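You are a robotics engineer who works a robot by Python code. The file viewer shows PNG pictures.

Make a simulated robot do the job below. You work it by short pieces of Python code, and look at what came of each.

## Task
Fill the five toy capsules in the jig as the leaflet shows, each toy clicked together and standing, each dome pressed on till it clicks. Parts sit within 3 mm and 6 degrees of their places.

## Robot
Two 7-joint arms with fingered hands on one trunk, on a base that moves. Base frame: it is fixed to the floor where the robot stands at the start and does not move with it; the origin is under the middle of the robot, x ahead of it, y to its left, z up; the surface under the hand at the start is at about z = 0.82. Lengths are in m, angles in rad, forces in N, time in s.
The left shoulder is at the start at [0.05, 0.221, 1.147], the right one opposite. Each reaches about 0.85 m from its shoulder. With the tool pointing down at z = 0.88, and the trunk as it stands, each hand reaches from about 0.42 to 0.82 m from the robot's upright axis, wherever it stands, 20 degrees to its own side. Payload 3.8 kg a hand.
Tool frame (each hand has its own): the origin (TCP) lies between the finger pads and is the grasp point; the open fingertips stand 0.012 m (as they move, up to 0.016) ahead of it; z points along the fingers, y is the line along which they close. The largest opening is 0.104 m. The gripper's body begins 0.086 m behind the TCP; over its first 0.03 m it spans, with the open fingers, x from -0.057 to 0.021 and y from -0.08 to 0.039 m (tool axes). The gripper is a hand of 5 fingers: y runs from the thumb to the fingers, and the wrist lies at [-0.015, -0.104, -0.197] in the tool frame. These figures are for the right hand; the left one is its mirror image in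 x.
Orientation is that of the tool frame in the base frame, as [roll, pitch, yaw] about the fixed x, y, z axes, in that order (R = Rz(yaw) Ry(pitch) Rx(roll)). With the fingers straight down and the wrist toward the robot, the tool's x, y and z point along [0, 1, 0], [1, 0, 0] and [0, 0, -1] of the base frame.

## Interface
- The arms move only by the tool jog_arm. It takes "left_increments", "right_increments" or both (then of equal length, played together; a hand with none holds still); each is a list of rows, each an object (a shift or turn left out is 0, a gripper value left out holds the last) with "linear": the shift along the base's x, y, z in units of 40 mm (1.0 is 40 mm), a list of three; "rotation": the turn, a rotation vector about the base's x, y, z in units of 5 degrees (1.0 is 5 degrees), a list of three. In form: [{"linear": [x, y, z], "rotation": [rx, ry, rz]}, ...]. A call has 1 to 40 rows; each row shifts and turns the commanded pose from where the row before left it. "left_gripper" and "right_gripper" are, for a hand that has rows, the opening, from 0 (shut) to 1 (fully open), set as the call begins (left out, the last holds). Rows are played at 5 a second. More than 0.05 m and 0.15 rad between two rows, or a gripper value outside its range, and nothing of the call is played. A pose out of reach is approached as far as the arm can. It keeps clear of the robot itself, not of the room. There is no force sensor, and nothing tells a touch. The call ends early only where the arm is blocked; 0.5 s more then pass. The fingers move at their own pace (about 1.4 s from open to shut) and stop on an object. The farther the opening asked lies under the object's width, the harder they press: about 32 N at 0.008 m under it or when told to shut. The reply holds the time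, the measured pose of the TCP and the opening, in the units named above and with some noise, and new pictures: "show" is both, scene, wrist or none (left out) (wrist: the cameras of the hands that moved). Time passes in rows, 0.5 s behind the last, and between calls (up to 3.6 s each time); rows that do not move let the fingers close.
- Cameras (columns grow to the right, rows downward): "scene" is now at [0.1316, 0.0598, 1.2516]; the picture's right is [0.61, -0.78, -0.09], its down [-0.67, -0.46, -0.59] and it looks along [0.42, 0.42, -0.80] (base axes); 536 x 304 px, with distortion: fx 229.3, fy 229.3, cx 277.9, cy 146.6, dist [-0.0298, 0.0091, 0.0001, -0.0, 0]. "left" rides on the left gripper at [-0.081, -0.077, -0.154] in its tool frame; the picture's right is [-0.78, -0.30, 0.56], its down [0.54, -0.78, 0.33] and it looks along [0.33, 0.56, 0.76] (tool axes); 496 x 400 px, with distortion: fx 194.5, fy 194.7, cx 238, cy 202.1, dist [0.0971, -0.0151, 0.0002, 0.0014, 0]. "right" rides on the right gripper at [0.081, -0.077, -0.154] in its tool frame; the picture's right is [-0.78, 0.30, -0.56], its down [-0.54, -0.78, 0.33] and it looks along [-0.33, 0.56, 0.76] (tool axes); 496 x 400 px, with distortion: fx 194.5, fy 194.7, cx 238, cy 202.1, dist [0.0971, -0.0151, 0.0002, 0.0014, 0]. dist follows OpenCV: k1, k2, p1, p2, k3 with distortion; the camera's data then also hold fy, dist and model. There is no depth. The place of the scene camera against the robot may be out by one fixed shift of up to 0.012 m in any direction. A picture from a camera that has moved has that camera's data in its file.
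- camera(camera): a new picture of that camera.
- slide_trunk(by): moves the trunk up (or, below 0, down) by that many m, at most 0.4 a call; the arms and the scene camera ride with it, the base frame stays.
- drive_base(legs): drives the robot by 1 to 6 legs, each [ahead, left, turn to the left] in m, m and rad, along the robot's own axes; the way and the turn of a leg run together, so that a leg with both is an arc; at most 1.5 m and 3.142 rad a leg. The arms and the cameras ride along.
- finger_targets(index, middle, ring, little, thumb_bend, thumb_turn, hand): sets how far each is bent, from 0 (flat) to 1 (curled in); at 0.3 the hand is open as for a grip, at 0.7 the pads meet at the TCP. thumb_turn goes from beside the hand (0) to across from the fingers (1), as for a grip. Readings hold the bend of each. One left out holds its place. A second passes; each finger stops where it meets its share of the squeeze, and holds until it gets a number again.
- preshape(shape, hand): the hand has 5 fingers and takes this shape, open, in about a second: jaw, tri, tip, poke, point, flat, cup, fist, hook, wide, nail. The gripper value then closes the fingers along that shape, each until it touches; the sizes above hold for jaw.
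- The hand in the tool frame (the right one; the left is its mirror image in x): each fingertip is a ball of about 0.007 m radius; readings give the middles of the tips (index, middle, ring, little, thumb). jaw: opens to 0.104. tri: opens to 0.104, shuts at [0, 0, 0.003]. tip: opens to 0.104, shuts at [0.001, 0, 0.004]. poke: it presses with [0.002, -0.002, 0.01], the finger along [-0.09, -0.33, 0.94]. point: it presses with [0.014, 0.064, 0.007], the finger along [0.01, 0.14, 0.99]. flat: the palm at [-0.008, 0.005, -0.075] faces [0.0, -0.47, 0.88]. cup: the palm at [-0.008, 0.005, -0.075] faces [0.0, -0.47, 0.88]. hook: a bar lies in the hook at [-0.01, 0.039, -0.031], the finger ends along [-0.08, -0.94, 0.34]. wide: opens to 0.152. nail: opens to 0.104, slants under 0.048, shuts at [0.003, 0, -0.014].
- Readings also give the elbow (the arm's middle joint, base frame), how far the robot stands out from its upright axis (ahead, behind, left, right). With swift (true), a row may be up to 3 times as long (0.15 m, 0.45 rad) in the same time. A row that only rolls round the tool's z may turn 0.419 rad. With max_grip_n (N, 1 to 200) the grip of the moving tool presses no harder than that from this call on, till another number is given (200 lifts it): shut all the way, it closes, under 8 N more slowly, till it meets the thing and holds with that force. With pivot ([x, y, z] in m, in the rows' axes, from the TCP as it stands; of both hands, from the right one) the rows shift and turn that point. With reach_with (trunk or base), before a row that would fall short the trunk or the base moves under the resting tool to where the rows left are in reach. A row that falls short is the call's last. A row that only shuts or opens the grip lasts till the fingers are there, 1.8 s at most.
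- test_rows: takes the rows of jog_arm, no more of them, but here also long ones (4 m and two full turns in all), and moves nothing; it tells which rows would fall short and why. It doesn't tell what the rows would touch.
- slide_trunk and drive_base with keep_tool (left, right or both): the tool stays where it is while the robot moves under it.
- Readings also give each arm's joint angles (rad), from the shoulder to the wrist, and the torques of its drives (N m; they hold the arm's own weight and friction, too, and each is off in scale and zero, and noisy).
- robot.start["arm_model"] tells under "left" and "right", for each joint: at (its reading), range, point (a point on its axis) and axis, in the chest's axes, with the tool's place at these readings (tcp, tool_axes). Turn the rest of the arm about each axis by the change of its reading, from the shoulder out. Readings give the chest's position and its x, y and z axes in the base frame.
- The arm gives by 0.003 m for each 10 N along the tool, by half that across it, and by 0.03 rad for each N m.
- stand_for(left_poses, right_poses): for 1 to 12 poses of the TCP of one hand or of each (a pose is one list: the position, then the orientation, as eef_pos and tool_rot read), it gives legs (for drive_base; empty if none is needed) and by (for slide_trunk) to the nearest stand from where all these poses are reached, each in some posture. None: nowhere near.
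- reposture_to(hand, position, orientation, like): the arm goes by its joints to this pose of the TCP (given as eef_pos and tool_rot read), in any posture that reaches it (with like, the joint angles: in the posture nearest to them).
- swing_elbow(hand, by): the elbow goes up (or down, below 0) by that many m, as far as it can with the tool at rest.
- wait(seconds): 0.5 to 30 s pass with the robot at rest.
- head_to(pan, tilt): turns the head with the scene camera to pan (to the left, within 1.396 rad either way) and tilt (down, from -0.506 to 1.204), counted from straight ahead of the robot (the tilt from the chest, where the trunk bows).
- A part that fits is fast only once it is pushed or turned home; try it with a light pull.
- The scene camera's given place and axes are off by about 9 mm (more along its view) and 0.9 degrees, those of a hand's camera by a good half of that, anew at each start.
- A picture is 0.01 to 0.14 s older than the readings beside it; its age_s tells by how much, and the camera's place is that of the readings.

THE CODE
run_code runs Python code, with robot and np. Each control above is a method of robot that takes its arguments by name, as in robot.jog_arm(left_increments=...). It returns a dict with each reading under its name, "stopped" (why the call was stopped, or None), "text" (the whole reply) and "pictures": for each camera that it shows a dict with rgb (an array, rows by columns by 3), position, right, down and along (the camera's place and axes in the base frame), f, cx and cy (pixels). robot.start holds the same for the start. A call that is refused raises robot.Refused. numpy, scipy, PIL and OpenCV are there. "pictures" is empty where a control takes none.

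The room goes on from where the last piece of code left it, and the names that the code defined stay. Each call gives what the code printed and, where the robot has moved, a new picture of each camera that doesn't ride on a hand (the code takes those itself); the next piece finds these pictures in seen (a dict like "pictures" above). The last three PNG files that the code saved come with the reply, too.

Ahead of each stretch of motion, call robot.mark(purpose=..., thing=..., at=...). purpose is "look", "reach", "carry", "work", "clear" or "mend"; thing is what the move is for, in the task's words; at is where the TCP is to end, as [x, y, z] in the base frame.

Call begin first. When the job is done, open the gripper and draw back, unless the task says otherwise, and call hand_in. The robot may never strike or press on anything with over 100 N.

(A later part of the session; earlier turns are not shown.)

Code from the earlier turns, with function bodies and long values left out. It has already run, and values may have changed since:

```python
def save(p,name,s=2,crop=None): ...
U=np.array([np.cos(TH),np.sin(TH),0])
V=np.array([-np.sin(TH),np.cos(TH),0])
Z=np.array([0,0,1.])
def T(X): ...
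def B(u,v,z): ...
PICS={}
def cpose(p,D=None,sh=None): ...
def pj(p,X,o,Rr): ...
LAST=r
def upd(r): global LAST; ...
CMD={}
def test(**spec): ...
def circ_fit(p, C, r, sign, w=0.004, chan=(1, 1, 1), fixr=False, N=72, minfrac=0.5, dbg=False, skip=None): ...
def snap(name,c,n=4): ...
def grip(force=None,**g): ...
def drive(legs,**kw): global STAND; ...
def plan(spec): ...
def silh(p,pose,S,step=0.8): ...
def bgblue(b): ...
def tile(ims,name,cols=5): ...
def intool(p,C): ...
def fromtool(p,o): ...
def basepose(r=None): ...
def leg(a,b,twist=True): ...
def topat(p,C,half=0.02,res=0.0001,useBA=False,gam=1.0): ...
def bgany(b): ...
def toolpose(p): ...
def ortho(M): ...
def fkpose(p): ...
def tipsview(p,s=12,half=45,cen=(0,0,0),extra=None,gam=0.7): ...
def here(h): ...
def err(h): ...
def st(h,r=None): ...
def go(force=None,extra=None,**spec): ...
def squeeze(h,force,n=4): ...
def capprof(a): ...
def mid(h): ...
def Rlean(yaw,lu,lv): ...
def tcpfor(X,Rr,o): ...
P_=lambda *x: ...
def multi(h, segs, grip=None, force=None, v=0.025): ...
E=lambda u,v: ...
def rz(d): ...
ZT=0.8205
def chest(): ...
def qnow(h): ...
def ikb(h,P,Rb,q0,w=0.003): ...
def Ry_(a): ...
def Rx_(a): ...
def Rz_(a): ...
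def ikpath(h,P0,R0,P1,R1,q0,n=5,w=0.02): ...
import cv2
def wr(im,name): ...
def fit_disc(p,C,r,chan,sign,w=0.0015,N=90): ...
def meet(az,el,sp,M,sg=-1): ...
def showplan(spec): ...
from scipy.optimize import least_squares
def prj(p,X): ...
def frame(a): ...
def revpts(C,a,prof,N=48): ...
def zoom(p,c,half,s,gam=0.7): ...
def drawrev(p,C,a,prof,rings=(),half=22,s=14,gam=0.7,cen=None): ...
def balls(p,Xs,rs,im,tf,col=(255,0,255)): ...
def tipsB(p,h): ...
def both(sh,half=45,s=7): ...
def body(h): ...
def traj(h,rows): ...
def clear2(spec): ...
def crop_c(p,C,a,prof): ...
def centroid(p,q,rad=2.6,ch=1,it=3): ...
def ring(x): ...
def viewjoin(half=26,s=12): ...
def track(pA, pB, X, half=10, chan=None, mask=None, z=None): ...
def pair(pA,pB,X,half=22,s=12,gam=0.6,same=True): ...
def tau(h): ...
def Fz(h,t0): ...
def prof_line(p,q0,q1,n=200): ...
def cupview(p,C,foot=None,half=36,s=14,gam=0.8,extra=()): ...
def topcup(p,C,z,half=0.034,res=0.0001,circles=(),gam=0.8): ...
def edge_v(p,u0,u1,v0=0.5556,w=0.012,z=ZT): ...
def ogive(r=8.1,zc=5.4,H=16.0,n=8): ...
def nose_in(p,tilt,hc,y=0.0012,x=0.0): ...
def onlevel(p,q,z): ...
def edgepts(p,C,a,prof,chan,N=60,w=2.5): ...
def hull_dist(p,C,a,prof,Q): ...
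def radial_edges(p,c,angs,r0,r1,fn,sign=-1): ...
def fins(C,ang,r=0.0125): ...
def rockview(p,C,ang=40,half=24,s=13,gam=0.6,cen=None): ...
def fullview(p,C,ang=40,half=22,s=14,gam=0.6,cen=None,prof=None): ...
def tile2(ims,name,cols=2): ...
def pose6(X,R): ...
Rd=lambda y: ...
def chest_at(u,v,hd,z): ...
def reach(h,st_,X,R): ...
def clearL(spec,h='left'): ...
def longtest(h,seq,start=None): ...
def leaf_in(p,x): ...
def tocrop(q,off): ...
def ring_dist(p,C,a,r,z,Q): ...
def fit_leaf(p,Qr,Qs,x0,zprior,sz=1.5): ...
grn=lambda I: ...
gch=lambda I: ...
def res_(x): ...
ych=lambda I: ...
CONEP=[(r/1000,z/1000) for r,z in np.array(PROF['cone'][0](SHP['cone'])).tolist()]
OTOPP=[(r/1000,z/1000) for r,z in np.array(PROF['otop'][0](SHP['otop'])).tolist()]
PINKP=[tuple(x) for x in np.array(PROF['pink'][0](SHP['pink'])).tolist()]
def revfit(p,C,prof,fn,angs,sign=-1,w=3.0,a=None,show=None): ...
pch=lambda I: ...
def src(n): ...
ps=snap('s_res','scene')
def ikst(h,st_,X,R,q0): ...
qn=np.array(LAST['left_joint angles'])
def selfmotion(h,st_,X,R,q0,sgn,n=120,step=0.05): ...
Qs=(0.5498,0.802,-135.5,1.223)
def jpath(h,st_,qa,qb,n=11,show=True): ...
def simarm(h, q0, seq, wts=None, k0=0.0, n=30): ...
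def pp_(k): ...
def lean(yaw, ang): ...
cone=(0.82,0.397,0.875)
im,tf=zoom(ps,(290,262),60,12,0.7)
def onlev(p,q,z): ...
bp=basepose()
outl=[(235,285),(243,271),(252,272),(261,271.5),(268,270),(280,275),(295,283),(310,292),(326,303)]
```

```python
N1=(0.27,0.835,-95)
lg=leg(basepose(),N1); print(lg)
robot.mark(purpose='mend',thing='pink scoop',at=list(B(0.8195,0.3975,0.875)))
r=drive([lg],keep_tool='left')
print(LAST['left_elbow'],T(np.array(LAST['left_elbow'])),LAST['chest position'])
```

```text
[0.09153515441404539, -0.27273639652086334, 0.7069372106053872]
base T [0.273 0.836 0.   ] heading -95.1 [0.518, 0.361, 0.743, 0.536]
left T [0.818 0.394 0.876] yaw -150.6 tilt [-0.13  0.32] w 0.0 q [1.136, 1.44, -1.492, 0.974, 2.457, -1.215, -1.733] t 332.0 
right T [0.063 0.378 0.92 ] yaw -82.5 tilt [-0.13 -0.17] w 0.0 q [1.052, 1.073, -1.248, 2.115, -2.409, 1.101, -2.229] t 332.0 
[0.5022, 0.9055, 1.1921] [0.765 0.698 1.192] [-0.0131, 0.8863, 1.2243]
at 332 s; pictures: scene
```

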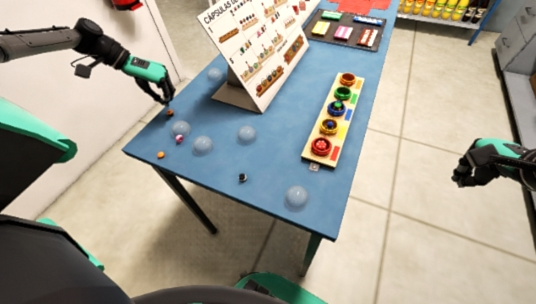

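```python
r=upd(robot.swing_elbow(hand='left',by=-0.09)); CMD.clear(); st('left'); print(T(np.array(LAST['left_elbow'])))
pl=snap('n0','left'); ps=snap('sn0','scene')
save(pl,'a.png',3)
im,tf=zoom(ps,(200,135),70,10,0.8); wr(im,'b.png')
```

```text
left T [0.818 0.394 0.876] yaw -150.5 tilt [-0.23  0.31] w 0.0 q [0.246, 1.108, 0.091, 0.974, 1.688, -1.524, -1.562] t 334.3 
[0.745 0.707 1.099]
at 334 s; pictures: scene, a.png, b.png
```

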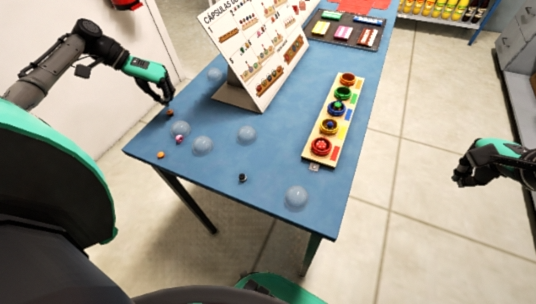

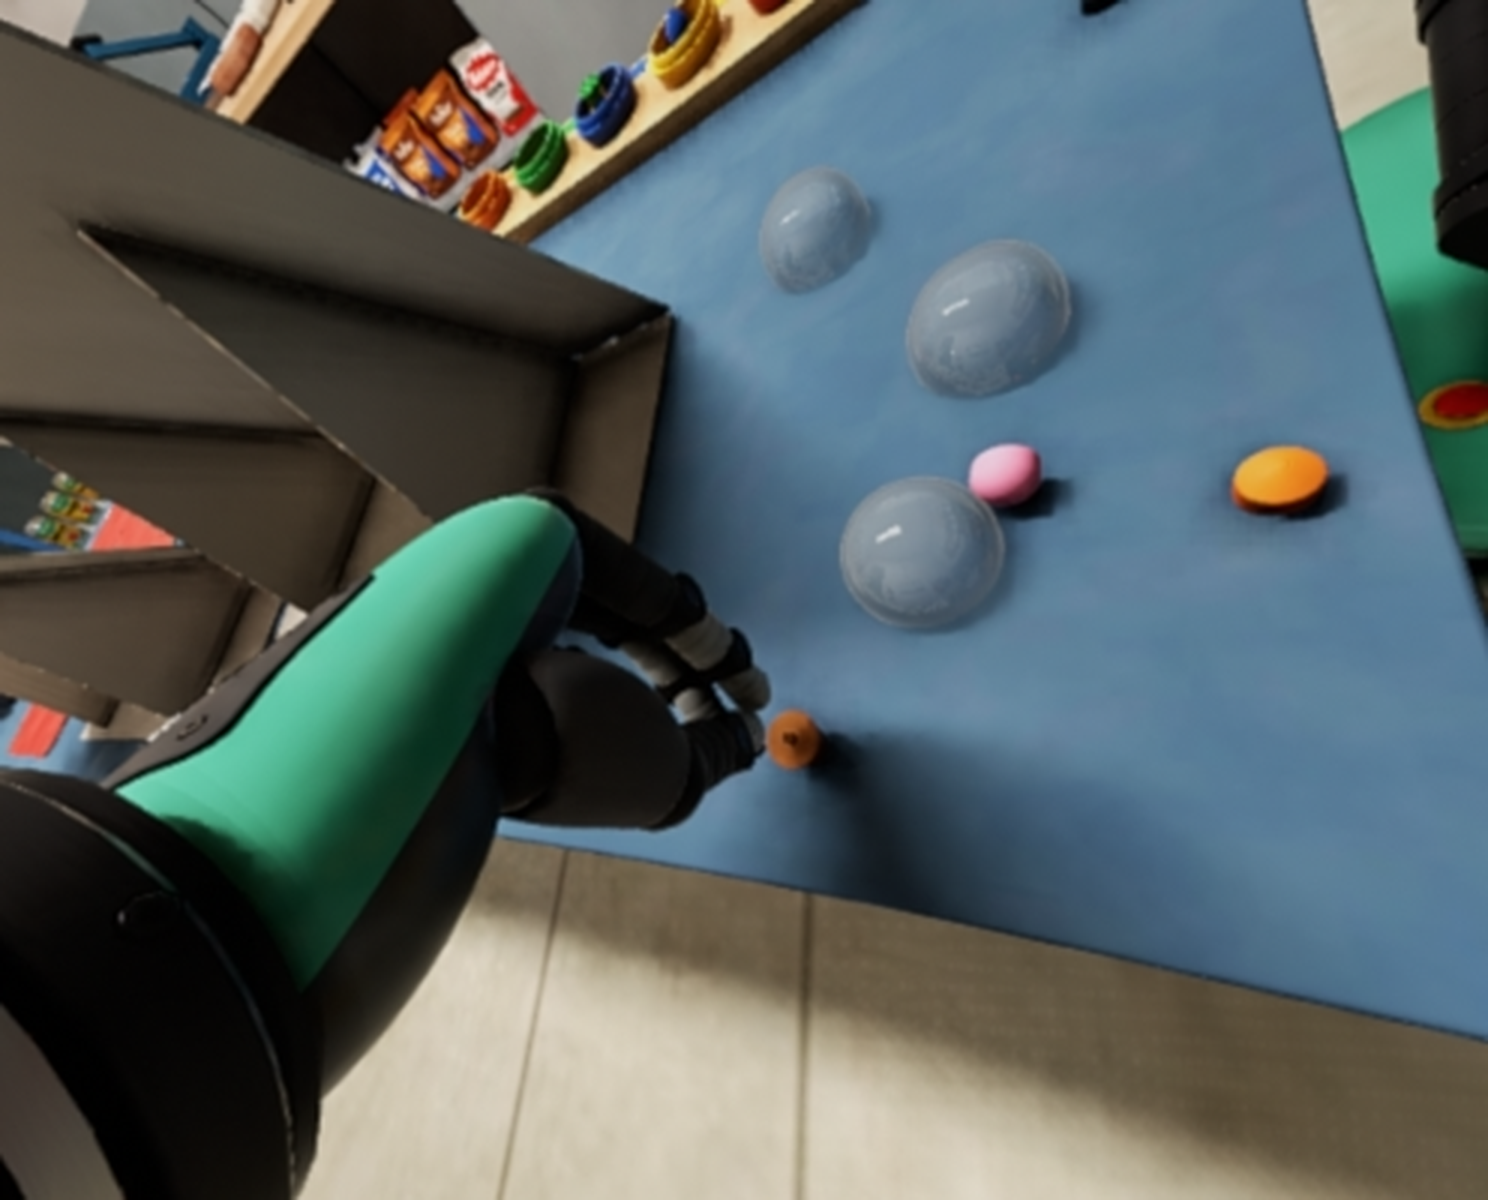

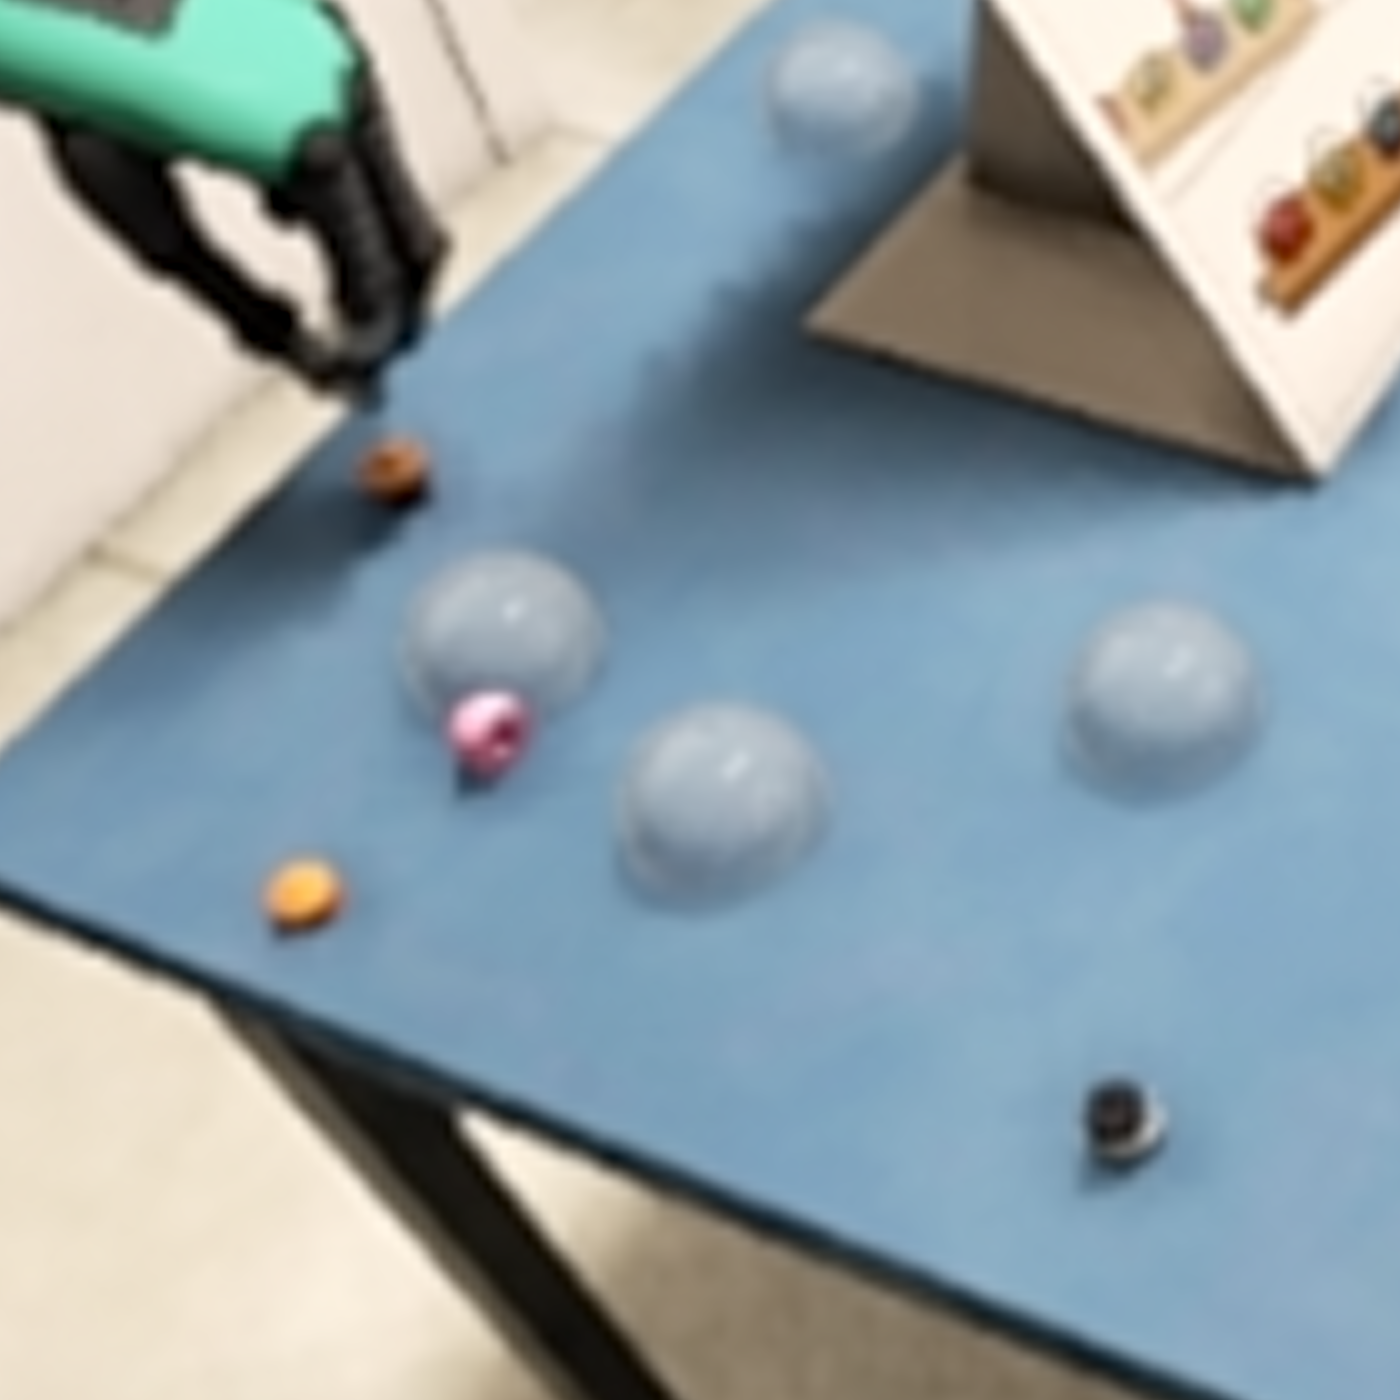

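```python
robot.mark(purpose='mend',thing='pink scoop',at=list(B(0.7215,0.4675,0.832)))
upd(robot.preshape(shape='tip',hand='left'))
print(LAST['left_fingertips'])
CMD['left']=(here('left')[0],Rd(-150))
spec=dict(left=dict(wps=[(0.7215,0.4675,0.870)],yaw=-95,grip=0.30,v=0.025))
test(**spec); clearL(spec)
r=go(**spec)
print(LAST['left_fingertips'],LAST['left_bend'],T(np.array(LAST['left_elbow'])))
n1=snap('n1','left')
wr(tipsview(n1,s=12,half=55,cen=(0,0,0.02)),'a.png')
```

```text
[[-0.002, 0.0566, 0.0026], [0.0093, -0.0039, -0.0459], [0.0251, -0.0079, -0.0562], [0.0375, -0.0077, -0.0628], [0.0004, -0.0559, 0.0034]]
11 rows: ['every row is in reach']
leaflet clearance mm [147, 146, 144, 143, 142, 142, 142, 143, 146, 149, 151, 153]
left T [0.721 0.467 0.87 ] yaw -95.5 tilt [-0.31  0.16] w 0.0307 q [-0.665, 0.679, 0.742, 2.063, 1.054, -1.051, -0.201] t 338.1 ('err', array([-0.7, -0.2, -0.2]))
[[0.0004, 0.0221, 0.0039], [0.0087, -0.0045, -0.0485], [0.0251, -0.0067, -0.0551], [0.0375, -0.0077, -0.0628], [0.0004, -0.0243, 0.0035]] [0.57, 0.93, 0.95, 0.96, 0.59, 1.0] [0.698 0.896 1.047]
at 338 s; pictures: scene, a.png
```

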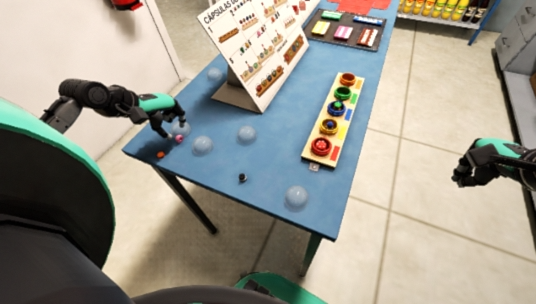

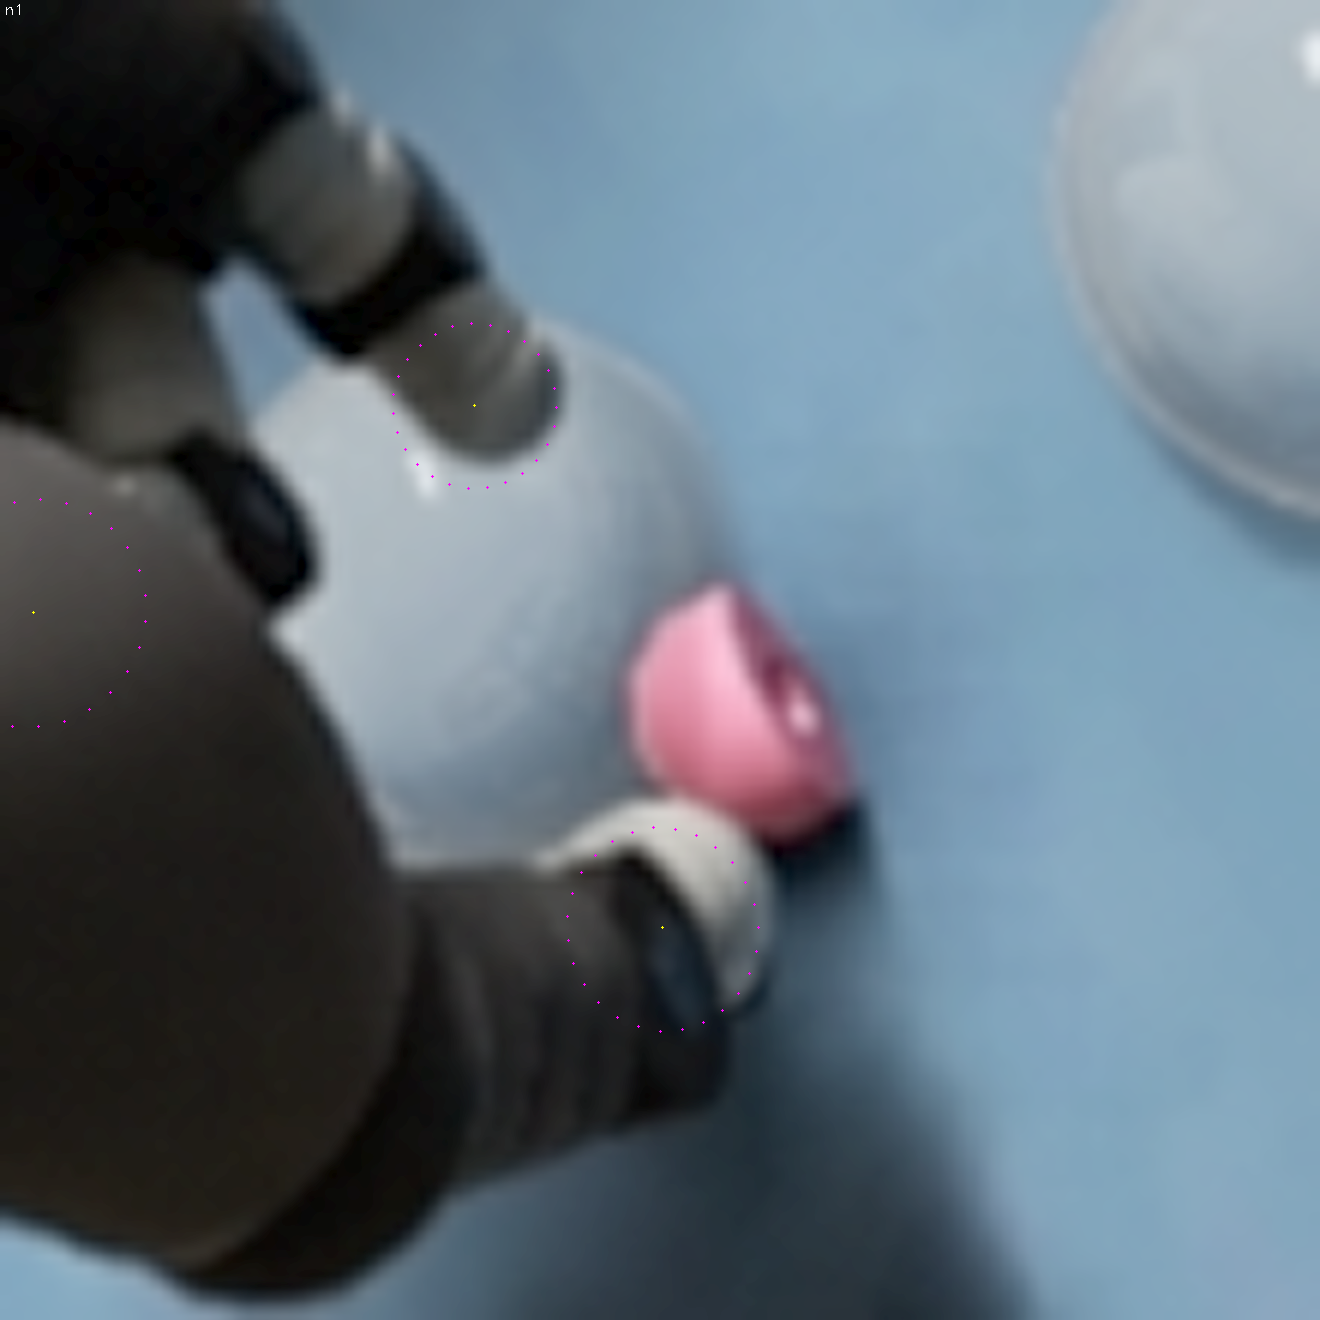

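```python
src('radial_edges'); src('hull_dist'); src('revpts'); print(PINKP,CONEP,OTOPP)
def pinkfn(I): return I[...,0]-0.5*(I[...,1]+I[...,2])
t_,R_t=toolpose(n1); o_,Rc_=cpose(n1); c0=pj(n1,t_+R_t@np.array([0,0,0.02]),o_,Rc_)[0].round().astype(int)-55
topx=lambda P_:(np.array(P_,float)+0.5)/12-0.5+c0
cen=topx((740,715)); print(cen)
```

```text
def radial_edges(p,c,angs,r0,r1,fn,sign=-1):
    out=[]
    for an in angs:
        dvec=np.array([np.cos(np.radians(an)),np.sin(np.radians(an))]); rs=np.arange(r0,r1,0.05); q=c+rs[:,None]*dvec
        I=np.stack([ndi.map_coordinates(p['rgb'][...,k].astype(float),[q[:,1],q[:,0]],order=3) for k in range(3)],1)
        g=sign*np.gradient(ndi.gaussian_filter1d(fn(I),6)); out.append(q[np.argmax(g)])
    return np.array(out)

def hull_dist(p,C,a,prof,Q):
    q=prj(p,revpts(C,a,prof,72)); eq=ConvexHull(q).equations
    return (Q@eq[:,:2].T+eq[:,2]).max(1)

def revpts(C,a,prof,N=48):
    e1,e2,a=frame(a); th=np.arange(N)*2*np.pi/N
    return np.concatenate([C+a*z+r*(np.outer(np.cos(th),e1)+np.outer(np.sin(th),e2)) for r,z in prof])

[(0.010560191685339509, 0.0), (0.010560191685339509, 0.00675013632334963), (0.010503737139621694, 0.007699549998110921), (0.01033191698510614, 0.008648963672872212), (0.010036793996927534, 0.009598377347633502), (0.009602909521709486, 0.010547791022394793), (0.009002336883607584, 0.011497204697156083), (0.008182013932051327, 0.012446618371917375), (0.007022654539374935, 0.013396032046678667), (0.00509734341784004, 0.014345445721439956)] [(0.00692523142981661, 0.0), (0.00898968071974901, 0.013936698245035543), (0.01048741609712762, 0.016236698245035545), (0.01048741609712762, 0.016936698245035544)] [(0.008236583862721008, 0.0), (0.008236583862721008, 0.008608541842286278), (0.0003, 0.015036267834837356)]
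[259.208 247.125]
at 338 s; pictures: none, as the robot has not moved
```

```python
def fitlying(p,cen,x0,angs,Qface=None,prof=PINKP):
    Q=radial_edges(p,cen,angs,4,16,pinkfn)
    def mk(x):
        a=np.cos(np.radians(x[2]))*U+np.sin(np.radians(x[2]))*V; a=a*np.cos(np.radians(x[3]))+Z*np.sin(np.radians(x[3]))
        return B(x[0]*1e-3,x[1]*1e-3,ZT+0.0106),a,[(r*x[4],z*x[5]) for r,z in prof]
    def f(x):
        C,a,pr=mk(x); d=hull_dist(p,C,a,pr,Q)
        out=[d,[x[3]/8,(x[4]-1)/0.05,(x[5]-1)/0.05]]
        if Qface is not None: out.append(hull_dist(p,C,a,pr[:1],Qface))
        return np.concatenate(out)
    s=least_squares(f,x0,loss='soft_l1',f_scale=0.4,x_scale=[1,1,3,3,0.03,0.03]); C,a,pr=mk(s.x)
    im=drawrev(p,C,a,pr,rings=[pr[0],pr[1],(0.003,0)],half=22,s=24,cen=cen); tf=zoom(p,cen,22,24)[1]
    for q in tf(Q): cv2.circle(im,tuple(np.round(q).astype(int)),3,(255,0,0),-1)
    print(s.x.round(2),np.std(f(s.x)).round(2)); return C,a,pr,im
Qf=topx([(727,615),(738,650),(755,690),(778,728),(800,760),(822,783)])
C,a,pr,im=fitlying(n1,cen,[717,468,0,0,1,1],list(range(-200,75,8)),Qf)
wr(im,'a.png'); PK=(C,a,pr)
t_,R_t=toolpose(n1); print(T(t_), intool(n1,C+a*0.005))
# dome d3
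print(circ_fit.__doc__)
wr(topat(n1,B(0.735,0.445,ZT+0.002),half=0.05,res=0.0001),'b.png')
```

```text
[718.12 467.58  -3.94   5.92   1.     0.94] 0.26
[0.721 0.467 0.87 ] [ 0.002 -0.     0.038]
None
at 338 s; pictures: a.png, b.png
```

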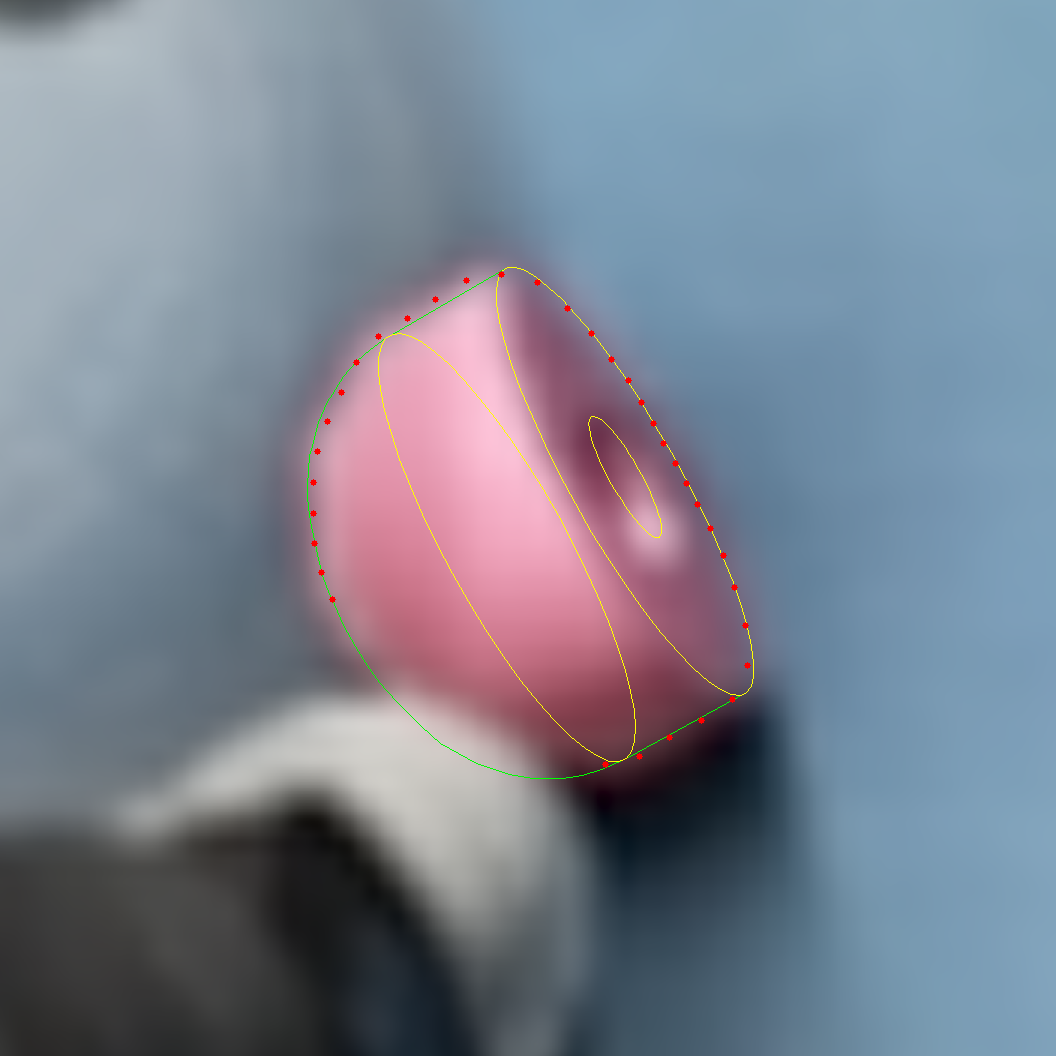

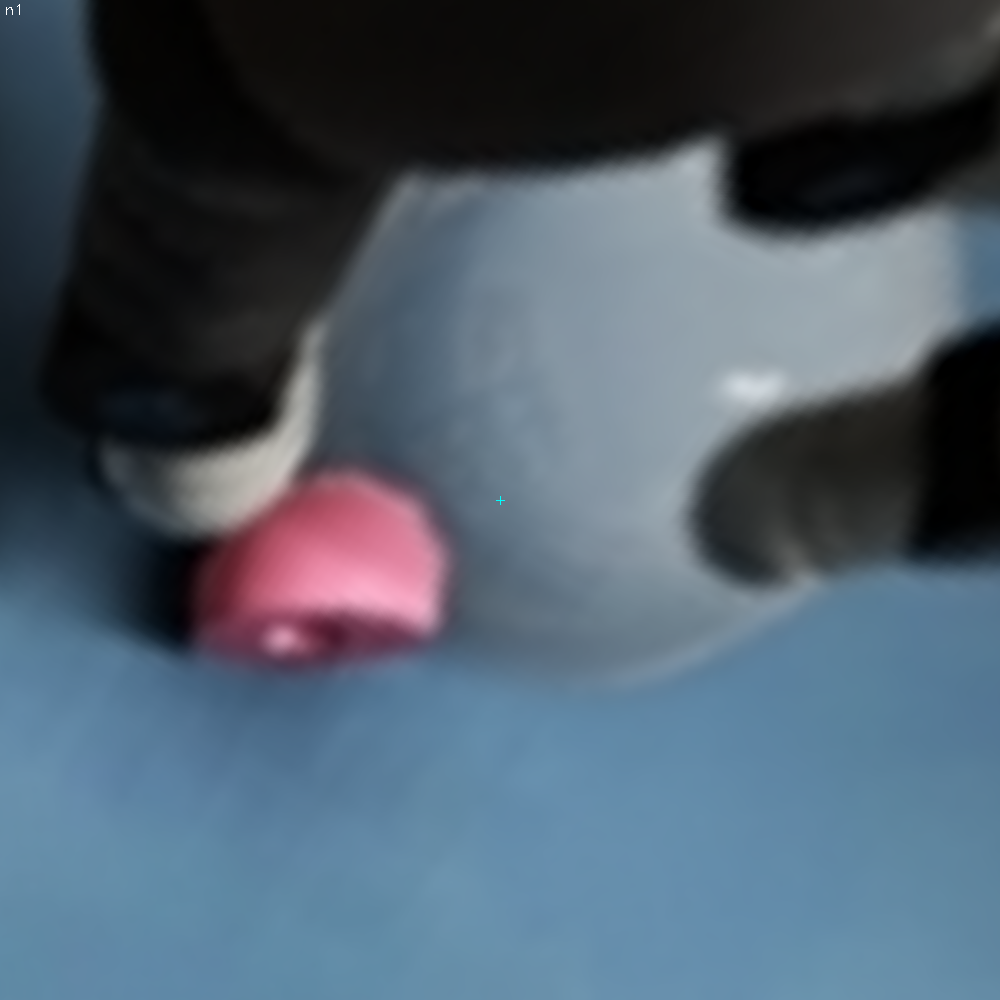

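```python
L_=sorted([(p['r']['time_s'],k,p) for k,p in PICS.items() if 'r' in p and p['cam']!='scene'],key=lambda x:x[0])
for t,k,p in L_:
    h=p['cam']; r_=p['r']
    if r_.get(h+'_shape') not in ('tri',None):
        t_,R_t=toolpose(p); print(t,k,h,r_[h+'_shape'],T(t_).round(4),r_[h+'_grip_width'],r_[h+'_fingertips'][0],r_[h+'_fingertips'][4])
```

```text
95.3 L38 left nail [0.819 0.324 0.865] 0.0366 [-0.002, 0.0249, -0.0136] [-0.0015, -0.0264, -0.0154]
96.9 L39 left nail [0.816 0.326 0.818] 0.0374 [-0.0019, 0.0261, -0.0143] [-0.0012, -0.0271, -0.0149]
97.7 L40 left nail [0.816 0.327 0.814] 0.038 [-0.0019, 0.0261, -0.0143] [-0.0012, -0.0271, -0.0149]
99.3 L41 left nail [0.817 0.326 0.814] 0.0215 [-0.0032, 0.0171, -0.0155] [-0.0029, -0.0194, -0.0161]
100.4 L42 left nail [0.818 0.327 0.827] 0.0212 [-0.0027, 0.0177, -0.0142] [-0.0019, -0.0199, -0.0149]
104.1 L43 left nail [0.433 0.462 0.854] 0.0 [-0.0044, 0.0028, -0.0143] [-0.0027, -0.0077, -0.0144]
106.8 L44 left nail [0.698 0.531 0.971] 0.0 [-0.0044, 0.0028, -0.0143] [-0.0027, -0.0077, -0.0144]
108.4 L45 left point [0.698 0.532 0.971] 0.0 [-0.0136, 0.0668, -0.0016] [-0.0189, 0.0332, -0.0258]
110.9 L46 left point [0.641 0.357 0.84 ] 0.0 [-0.0139, 0.0638, -0.0004] [-0.0179, 0.0316, -0.0276]
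113.4 L47 left point [0.64  0.355 0.819] 0.0 [-0.0139, 0.0638, -0.0004] [-0.0179, 0.0316, -0.0276]
114.7 L48 left point [0.649 0.379 0.818] 0.0 [-0.0139, 0.0638, -0.0004] [-0.0179, 0.0316, -0.0276]
164.9 pl4 left tip [0.554 0.474 0.94 ] 0.0406 [0.0, 0.027, 0.0039] [-0.0001, -0.0285, 0.0032]
166.2 pl5 left tip [0.554 0.473 0.94 ] 0.0406 [0.0, 0.027, 0.0039] [-0.0001, -0.0285, 0.0032]
167.5 pl6 left tip [0.554 0.473 0.94 ] 0.0406 [0.0, 0.027, 0.0039] [-0.0001, -0.0285, 0.0032]
169.7 pl7 left tip [0.554 0.473 0.94 ] 0.0406 [0.0, 0.027, 0.0039] [-0.0001, -0.0285, 0.0032]
174.7 pl8 left tip [0.554 0.473 0.94 ] 0.0406 [0.0, 0.027, 0.0039] [-0.0001, -0.0285, 0.0032]
175.7 pl9 left tip [0.553 0.474 0.941] 0.0406 [0.0, 0.027, 0.0039] [-0.0001, -0.0285, 0.0032]
178.8 pl10 left tip [0.554 0.472 0.94 ] 0.0406 [0.0, 0.027, 0.0039] [-0.0001, -0.0285, 0.0032]
181.1 plg left tip [0.554 0.472 0.94 ] 0.0406 [0.0, 0.027, 0.0039] [-0.0001, -0.0285, 0.0032]
182.1 plh left tip [0.554 0.472 0.94 ] 0.0406 [0.0, 0.027, 0.0039] [-0.0001, -0.0285, 0.0032]
182.1 pli left tip [0.554 0.472 0.94 ] 0.0406 [0.0, 0.027, 0.0039] [-0.0001, -0.0285, 0.0032]
186.6 pl2 left tip [0.554 0.472 0.94 ] 0.0406 [0.0, 0.027, 0.0039] [-0.0001, -0.0285, 0.0032]
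188.2 pl3 left tip [0.554 0.472 0.94 ] 0.0406 [0.0, 0.027, 0.0039] [-0.0001, -0.0285, 0.0032]
338.1 n1 left tip [0.721 0.467 0.87 ] 0.0307 [0.0004, 0.0221, 0.0039] [0.0004, -0.0243, 0.0035]
at 338 s; pictures: none, as the robot has not moved
```

```python
spec=dict(left=dict(wps=[(0.7095,0.4678,0.852),(0.7095,0.4678,0.8358)],yaw=-94,v=0.012,blend=0.015))
r=go(**spec)
n2=snap('n2','left')
C,a,pr=PK
im=tipsview(n2,s=12,half=45,cen=(0.005,0,0.005),extra=[revpts(C,a,[pr[0]]),revpts(C,a,[pr[1]])])
wr(im,'a.png')
```

```text
left T [0.71  0.467 0.835] yaw -94.4 tilt [-0.29  0.33] w 0.0307 q [-0.646, 0.648, 0.642, 2.035, 0.972, -0.981, -0.178] t 339.6 ('err', array([ 0.5, -0.5, -0.4]))
at 340 s; pictures: scene, a.png
```

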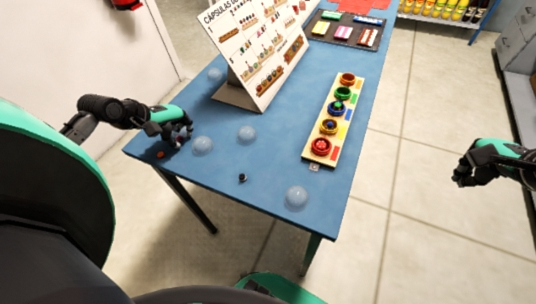

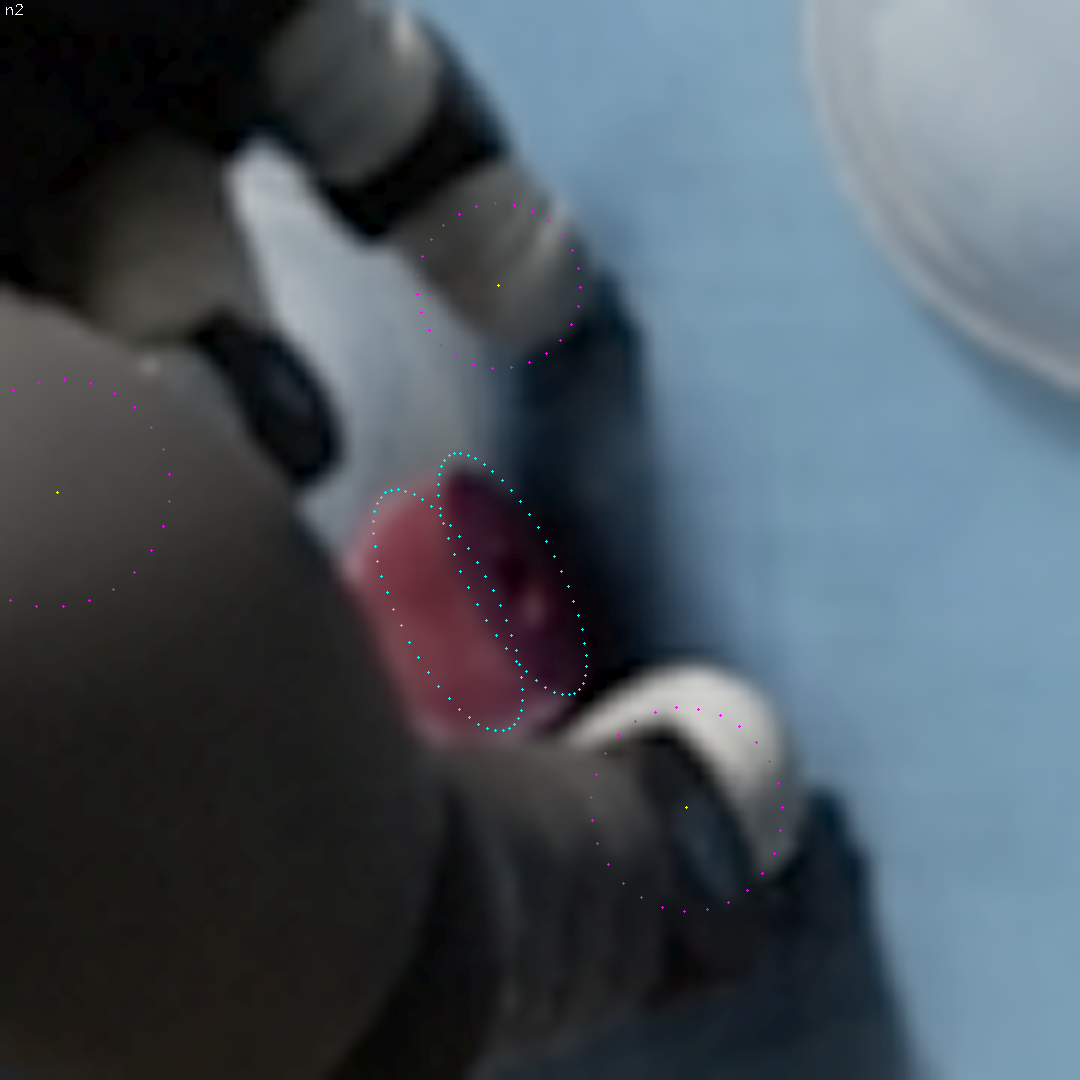

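```python
r=go(left=dict(wps=[(0.7224,0.4676,0.8358)],v=0.004))
n3=snap('n3','left')
im1=tipsview(n3,s=10,half=45,cen=(0.0,0,0.005),extra=[revpts(C,a,[pr[0]]),revpts(C,a,[pr[1]])],gam=0.55)
wr(im1,'a.png')
```

```text
left T [0.723 0.467 0.836] yaw -94.5 tilt [-0.29  0.19] w 0.0307 q [-0.648, 0.658, 0.667, 2.0, 1.012, -0.977, -0.22] t 341.2 ('err', array([ 0.3, -1.1,  0.1]))
at 342 s; pictures: scene, a.png
```

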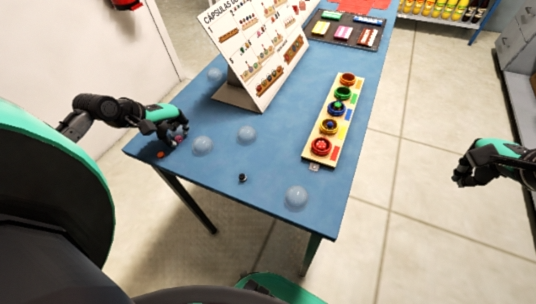

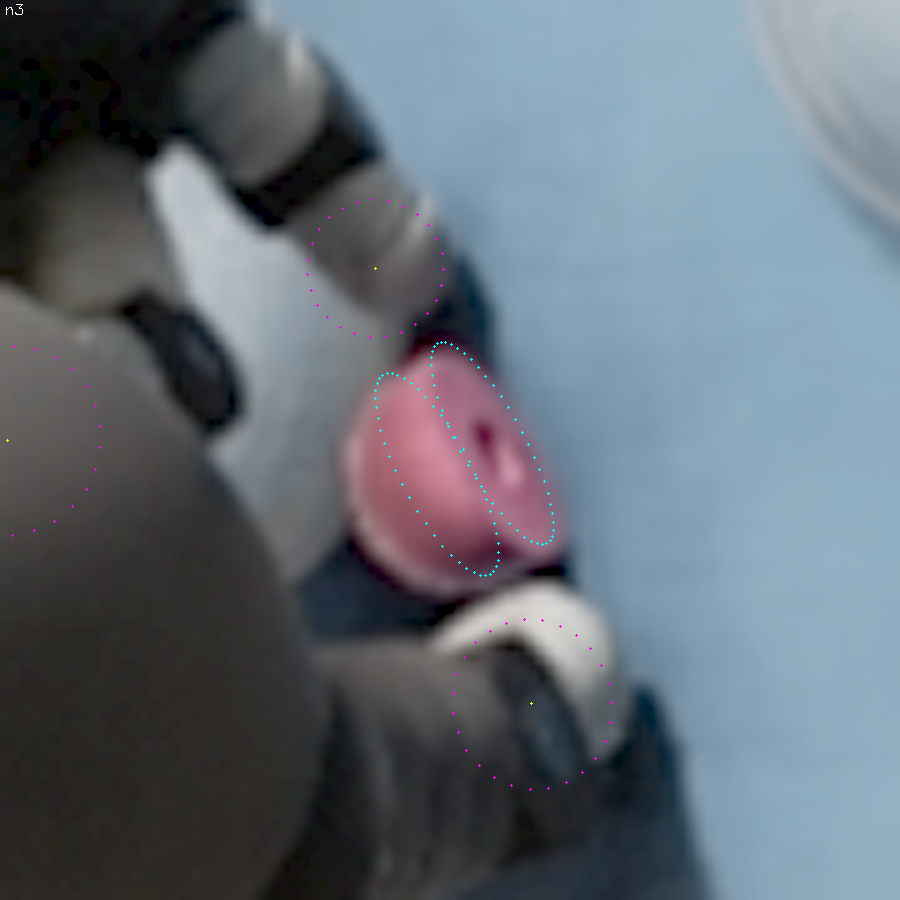

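```python
r=go(left=dict(wps=[(0.7234,0.4679,0.8358)],v=0.004,grip=0.0),force=3)
r=grip(force=3,left=0.0)
n4=snap('n4','left')
wr(tipsview(n4,s=10,half=45,cen=(0.0,0,0.005),gam=0.55),'a.png')
```

```text
left T [0.723 0.467 0.836] yaw -94.5 tilt [-0.31  0.2 ] w 0.0173 q [-0.648, 0.658, 0.667, 2.0, 1.011, -0.977, -0.218] t 342.3 ('err', array([-0.7, -1.3,  0. ]))
left T [0.724 0.468 0.836] yaw -94.6 tilt [-0.18  0.22] w 0.0173 q [-0.648, 0.658, 0.668, 1.998, 1.014, -0.977, -0.222] t 343.1 ('err', array([0.5, 0.2, 0.5]))
   tips [[0.0, 0.0158, 0.0037], [0.0088, -0.0022, -0.0531], [-0.0006, -0.0153, 0.0025]]
at 343 s; pictures: scene, a.png
```

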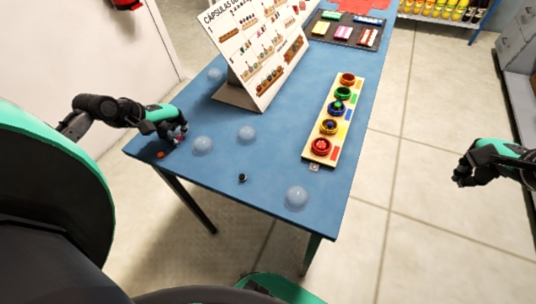

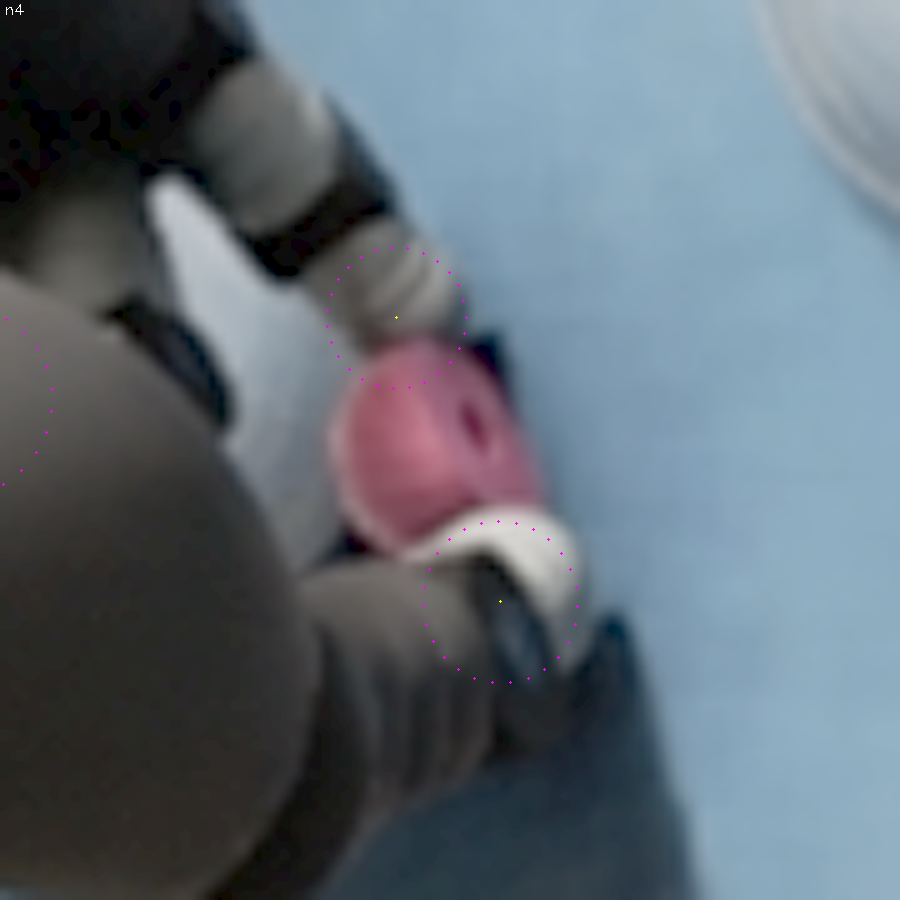

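```python
robot.mark(purpose='mend',thing='pink scoop',at=list(B(0.812,0.472,0.834)))
spec=dict(left=dict(wps=[(0.722,0.474,0.850),(0.765,0.484,0.858),(0.812,0.472,0.852),(0.812,0.472,0.8375)],R=lean(-120,50),v=0.012,w=0.085,rs=(0.2,0.95),blend=0.02))
test(**spec)
def clearO(spec,objs,h='left'):
    pl_=plan({k:dict(v) for k,v in spec.items()}); A,ra=body(h); out=[]
    for p,Rr in traj(h,pl_[h][0]):
        W_=np.array([T(x) for x in p+A@Rr.T])
        out.append([int((np.linalg.norm(W_-np.array(o[:3]),axis=1)-ra-o[3]).min()*1000) for o in objs]+[int((W_[2:,2]-ra[2:]-ZT).min()*1000)])
    print(np.array(out).T)
clearO(spec,[(0.752,0.431,0.822,0.0275),(0.652,0.462,0.822,0.0275),(0.742,0.529,0.826,0.012),(0.819,0.394,0.83,0.013)])
```

```text
18 rows: ['every row is in reach']
[[-4 -2  0  3  3  2  2  4  6  8  8  9 11 14 15 12  7  2  1]
 [31 31 31 34 40 47 53 60 67 71 74 77 80 81 81 79 73 70 68]
 [19 19 19 19 17 15 15 17 20 25 31 37 41 45 49 48 40 34 32]
 [66 67 72 75 75 74 73 73 71 67 62 57 52 47 43 40 37 36 36]
 [23 25 30 35 38 40 42 44 46 46 45 43 42 39 37 33 26 20 18]]
at 343 s; pictures: scene
```

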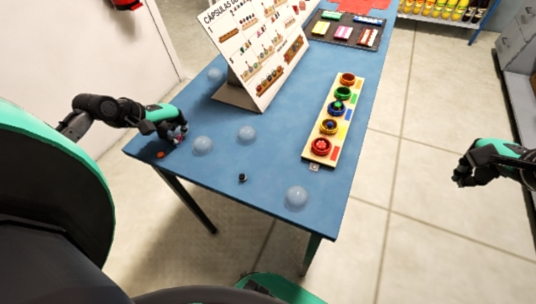

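```python
spec=dict(left=dict(wps=[(0.721,0.476,0.851),(0.765,0.489,0.860),(0.813,0.479,0.853),(0.813,0.479,0.8375)],R=lean(-120,50),v=0.012,w=0.085,rs=(0.2,0.95),blend=0.02))
clearO(spec,[(0.752,0.431,0.822,0.0275),(0.652,0.462,0.822,0.0275),(0.742,0.529,0.826,0.012),(0.819,0.394,0.83,0.013)])
r=go(**spec)
n5=snap('n5','left')
wr(tipsview(n5,s=10,half=45,cen=(0.0,0,0.005),gam=0.6),'a.png'); save(n5,'b.png',2)
```

```text
[[-4 -2  1  5  6  5  6  8 10 12 13 14 16 18 19 16 11  6  4]
 [31 31 31 33 38 45 52 59 66 71 75 78 81 82 83 81 75 71 70]
 [19 19 19 18 17 14 14 15 18 23 29 35 42 46 50 49 40 34 32]
 [66 68 72 77 78 77 77 76 75 72 68 62 58 53 49 46 44 43 42]
 [23 25 30 36 39 42 44 46 47 48 47 45 43 41 38 34 26 20 18]]
left T [0.815 0.479 0.837] yaw -120.3 tilt [ 37.92 -21.75] w 0.0173 q [-0.864, 0.543, 0.654, 2.014, 0.609, -0.368, -0.84] t 347.0 ('err', array([ 1.6, -0.1, -0.4]))
at 347 s; pictures: scene, a.png, b.png
```

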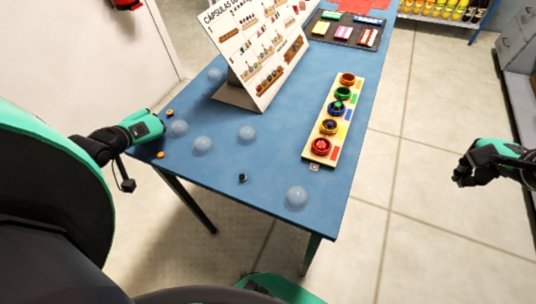

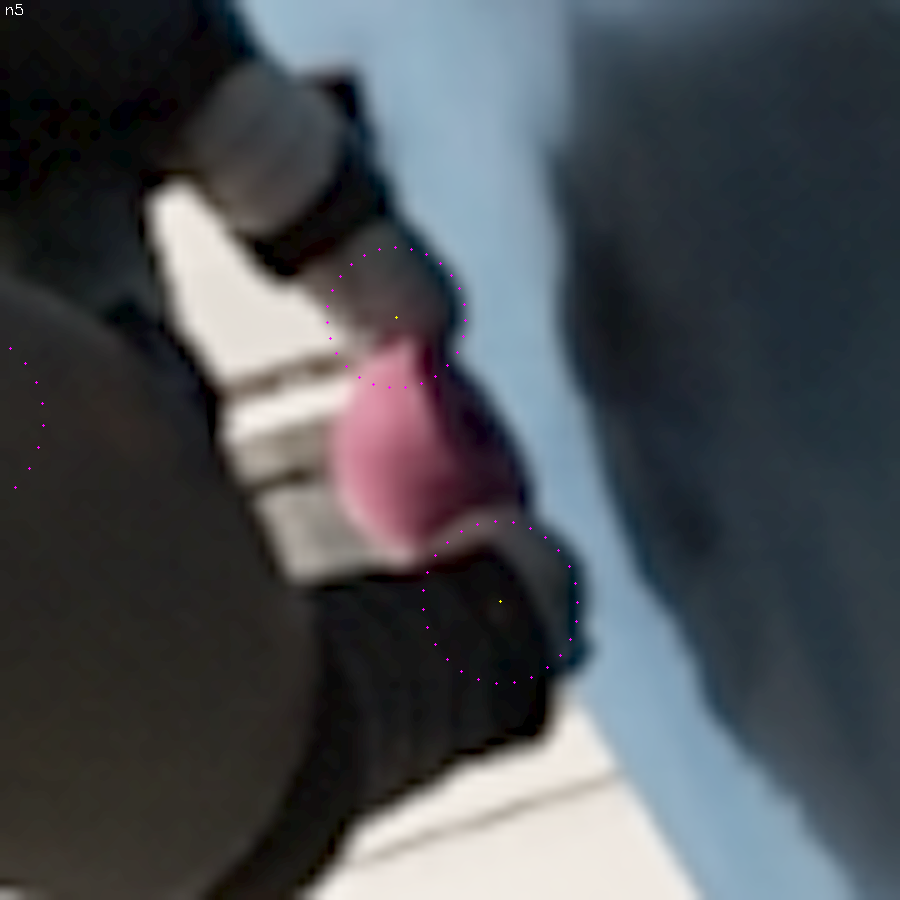

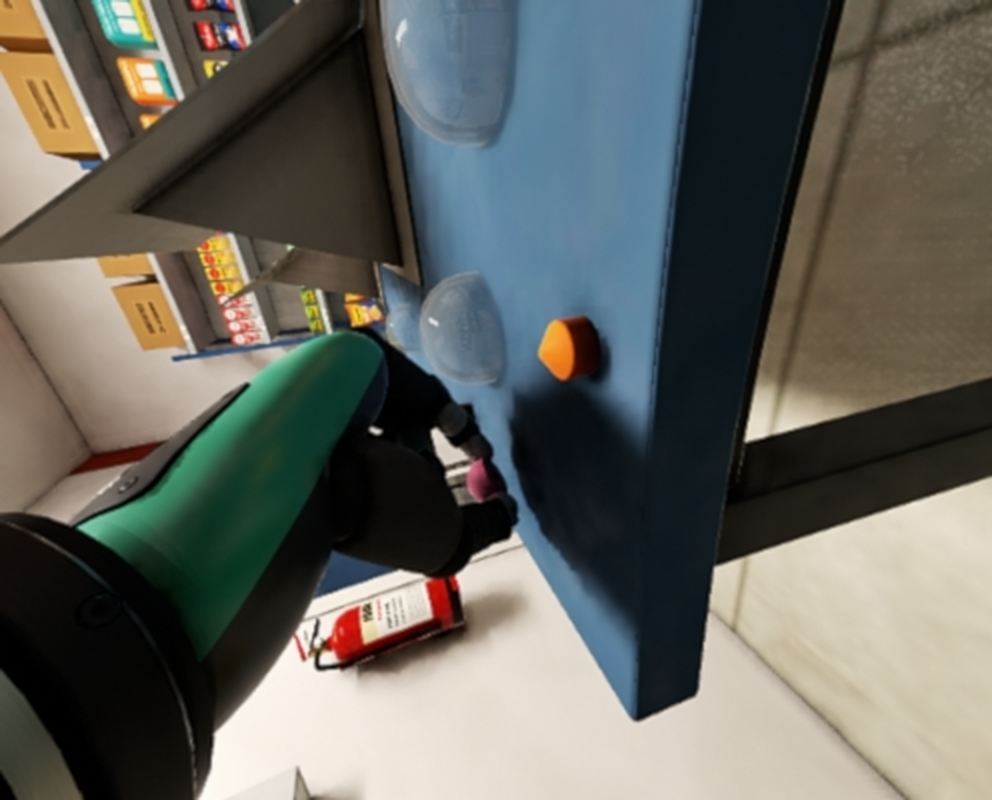

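```python
t0=tau('left')
r=go(left=dict(wps=[(0.813,0.479,0.8326)],v=0.002))
print(Fz('left',t0))
n6=snap('n6','left')
wr(tipsview(n6,s=10,half=45,cen=(0.0,0,0.005),gam=0.5),'a.png')
```

```text
left T [0.811 0.477 0.833] yaw -120.4 tilt [ 37.87 -21.8 ] w 0.0173 q [-0.855, 0.541, 0.642, 2.002, 0.604, -0.361, -0.841] t 348.0 ('err', array([-1.6, -2.2, -0. ]))
0.0
at 348 s; pictures: scene, a.png
```

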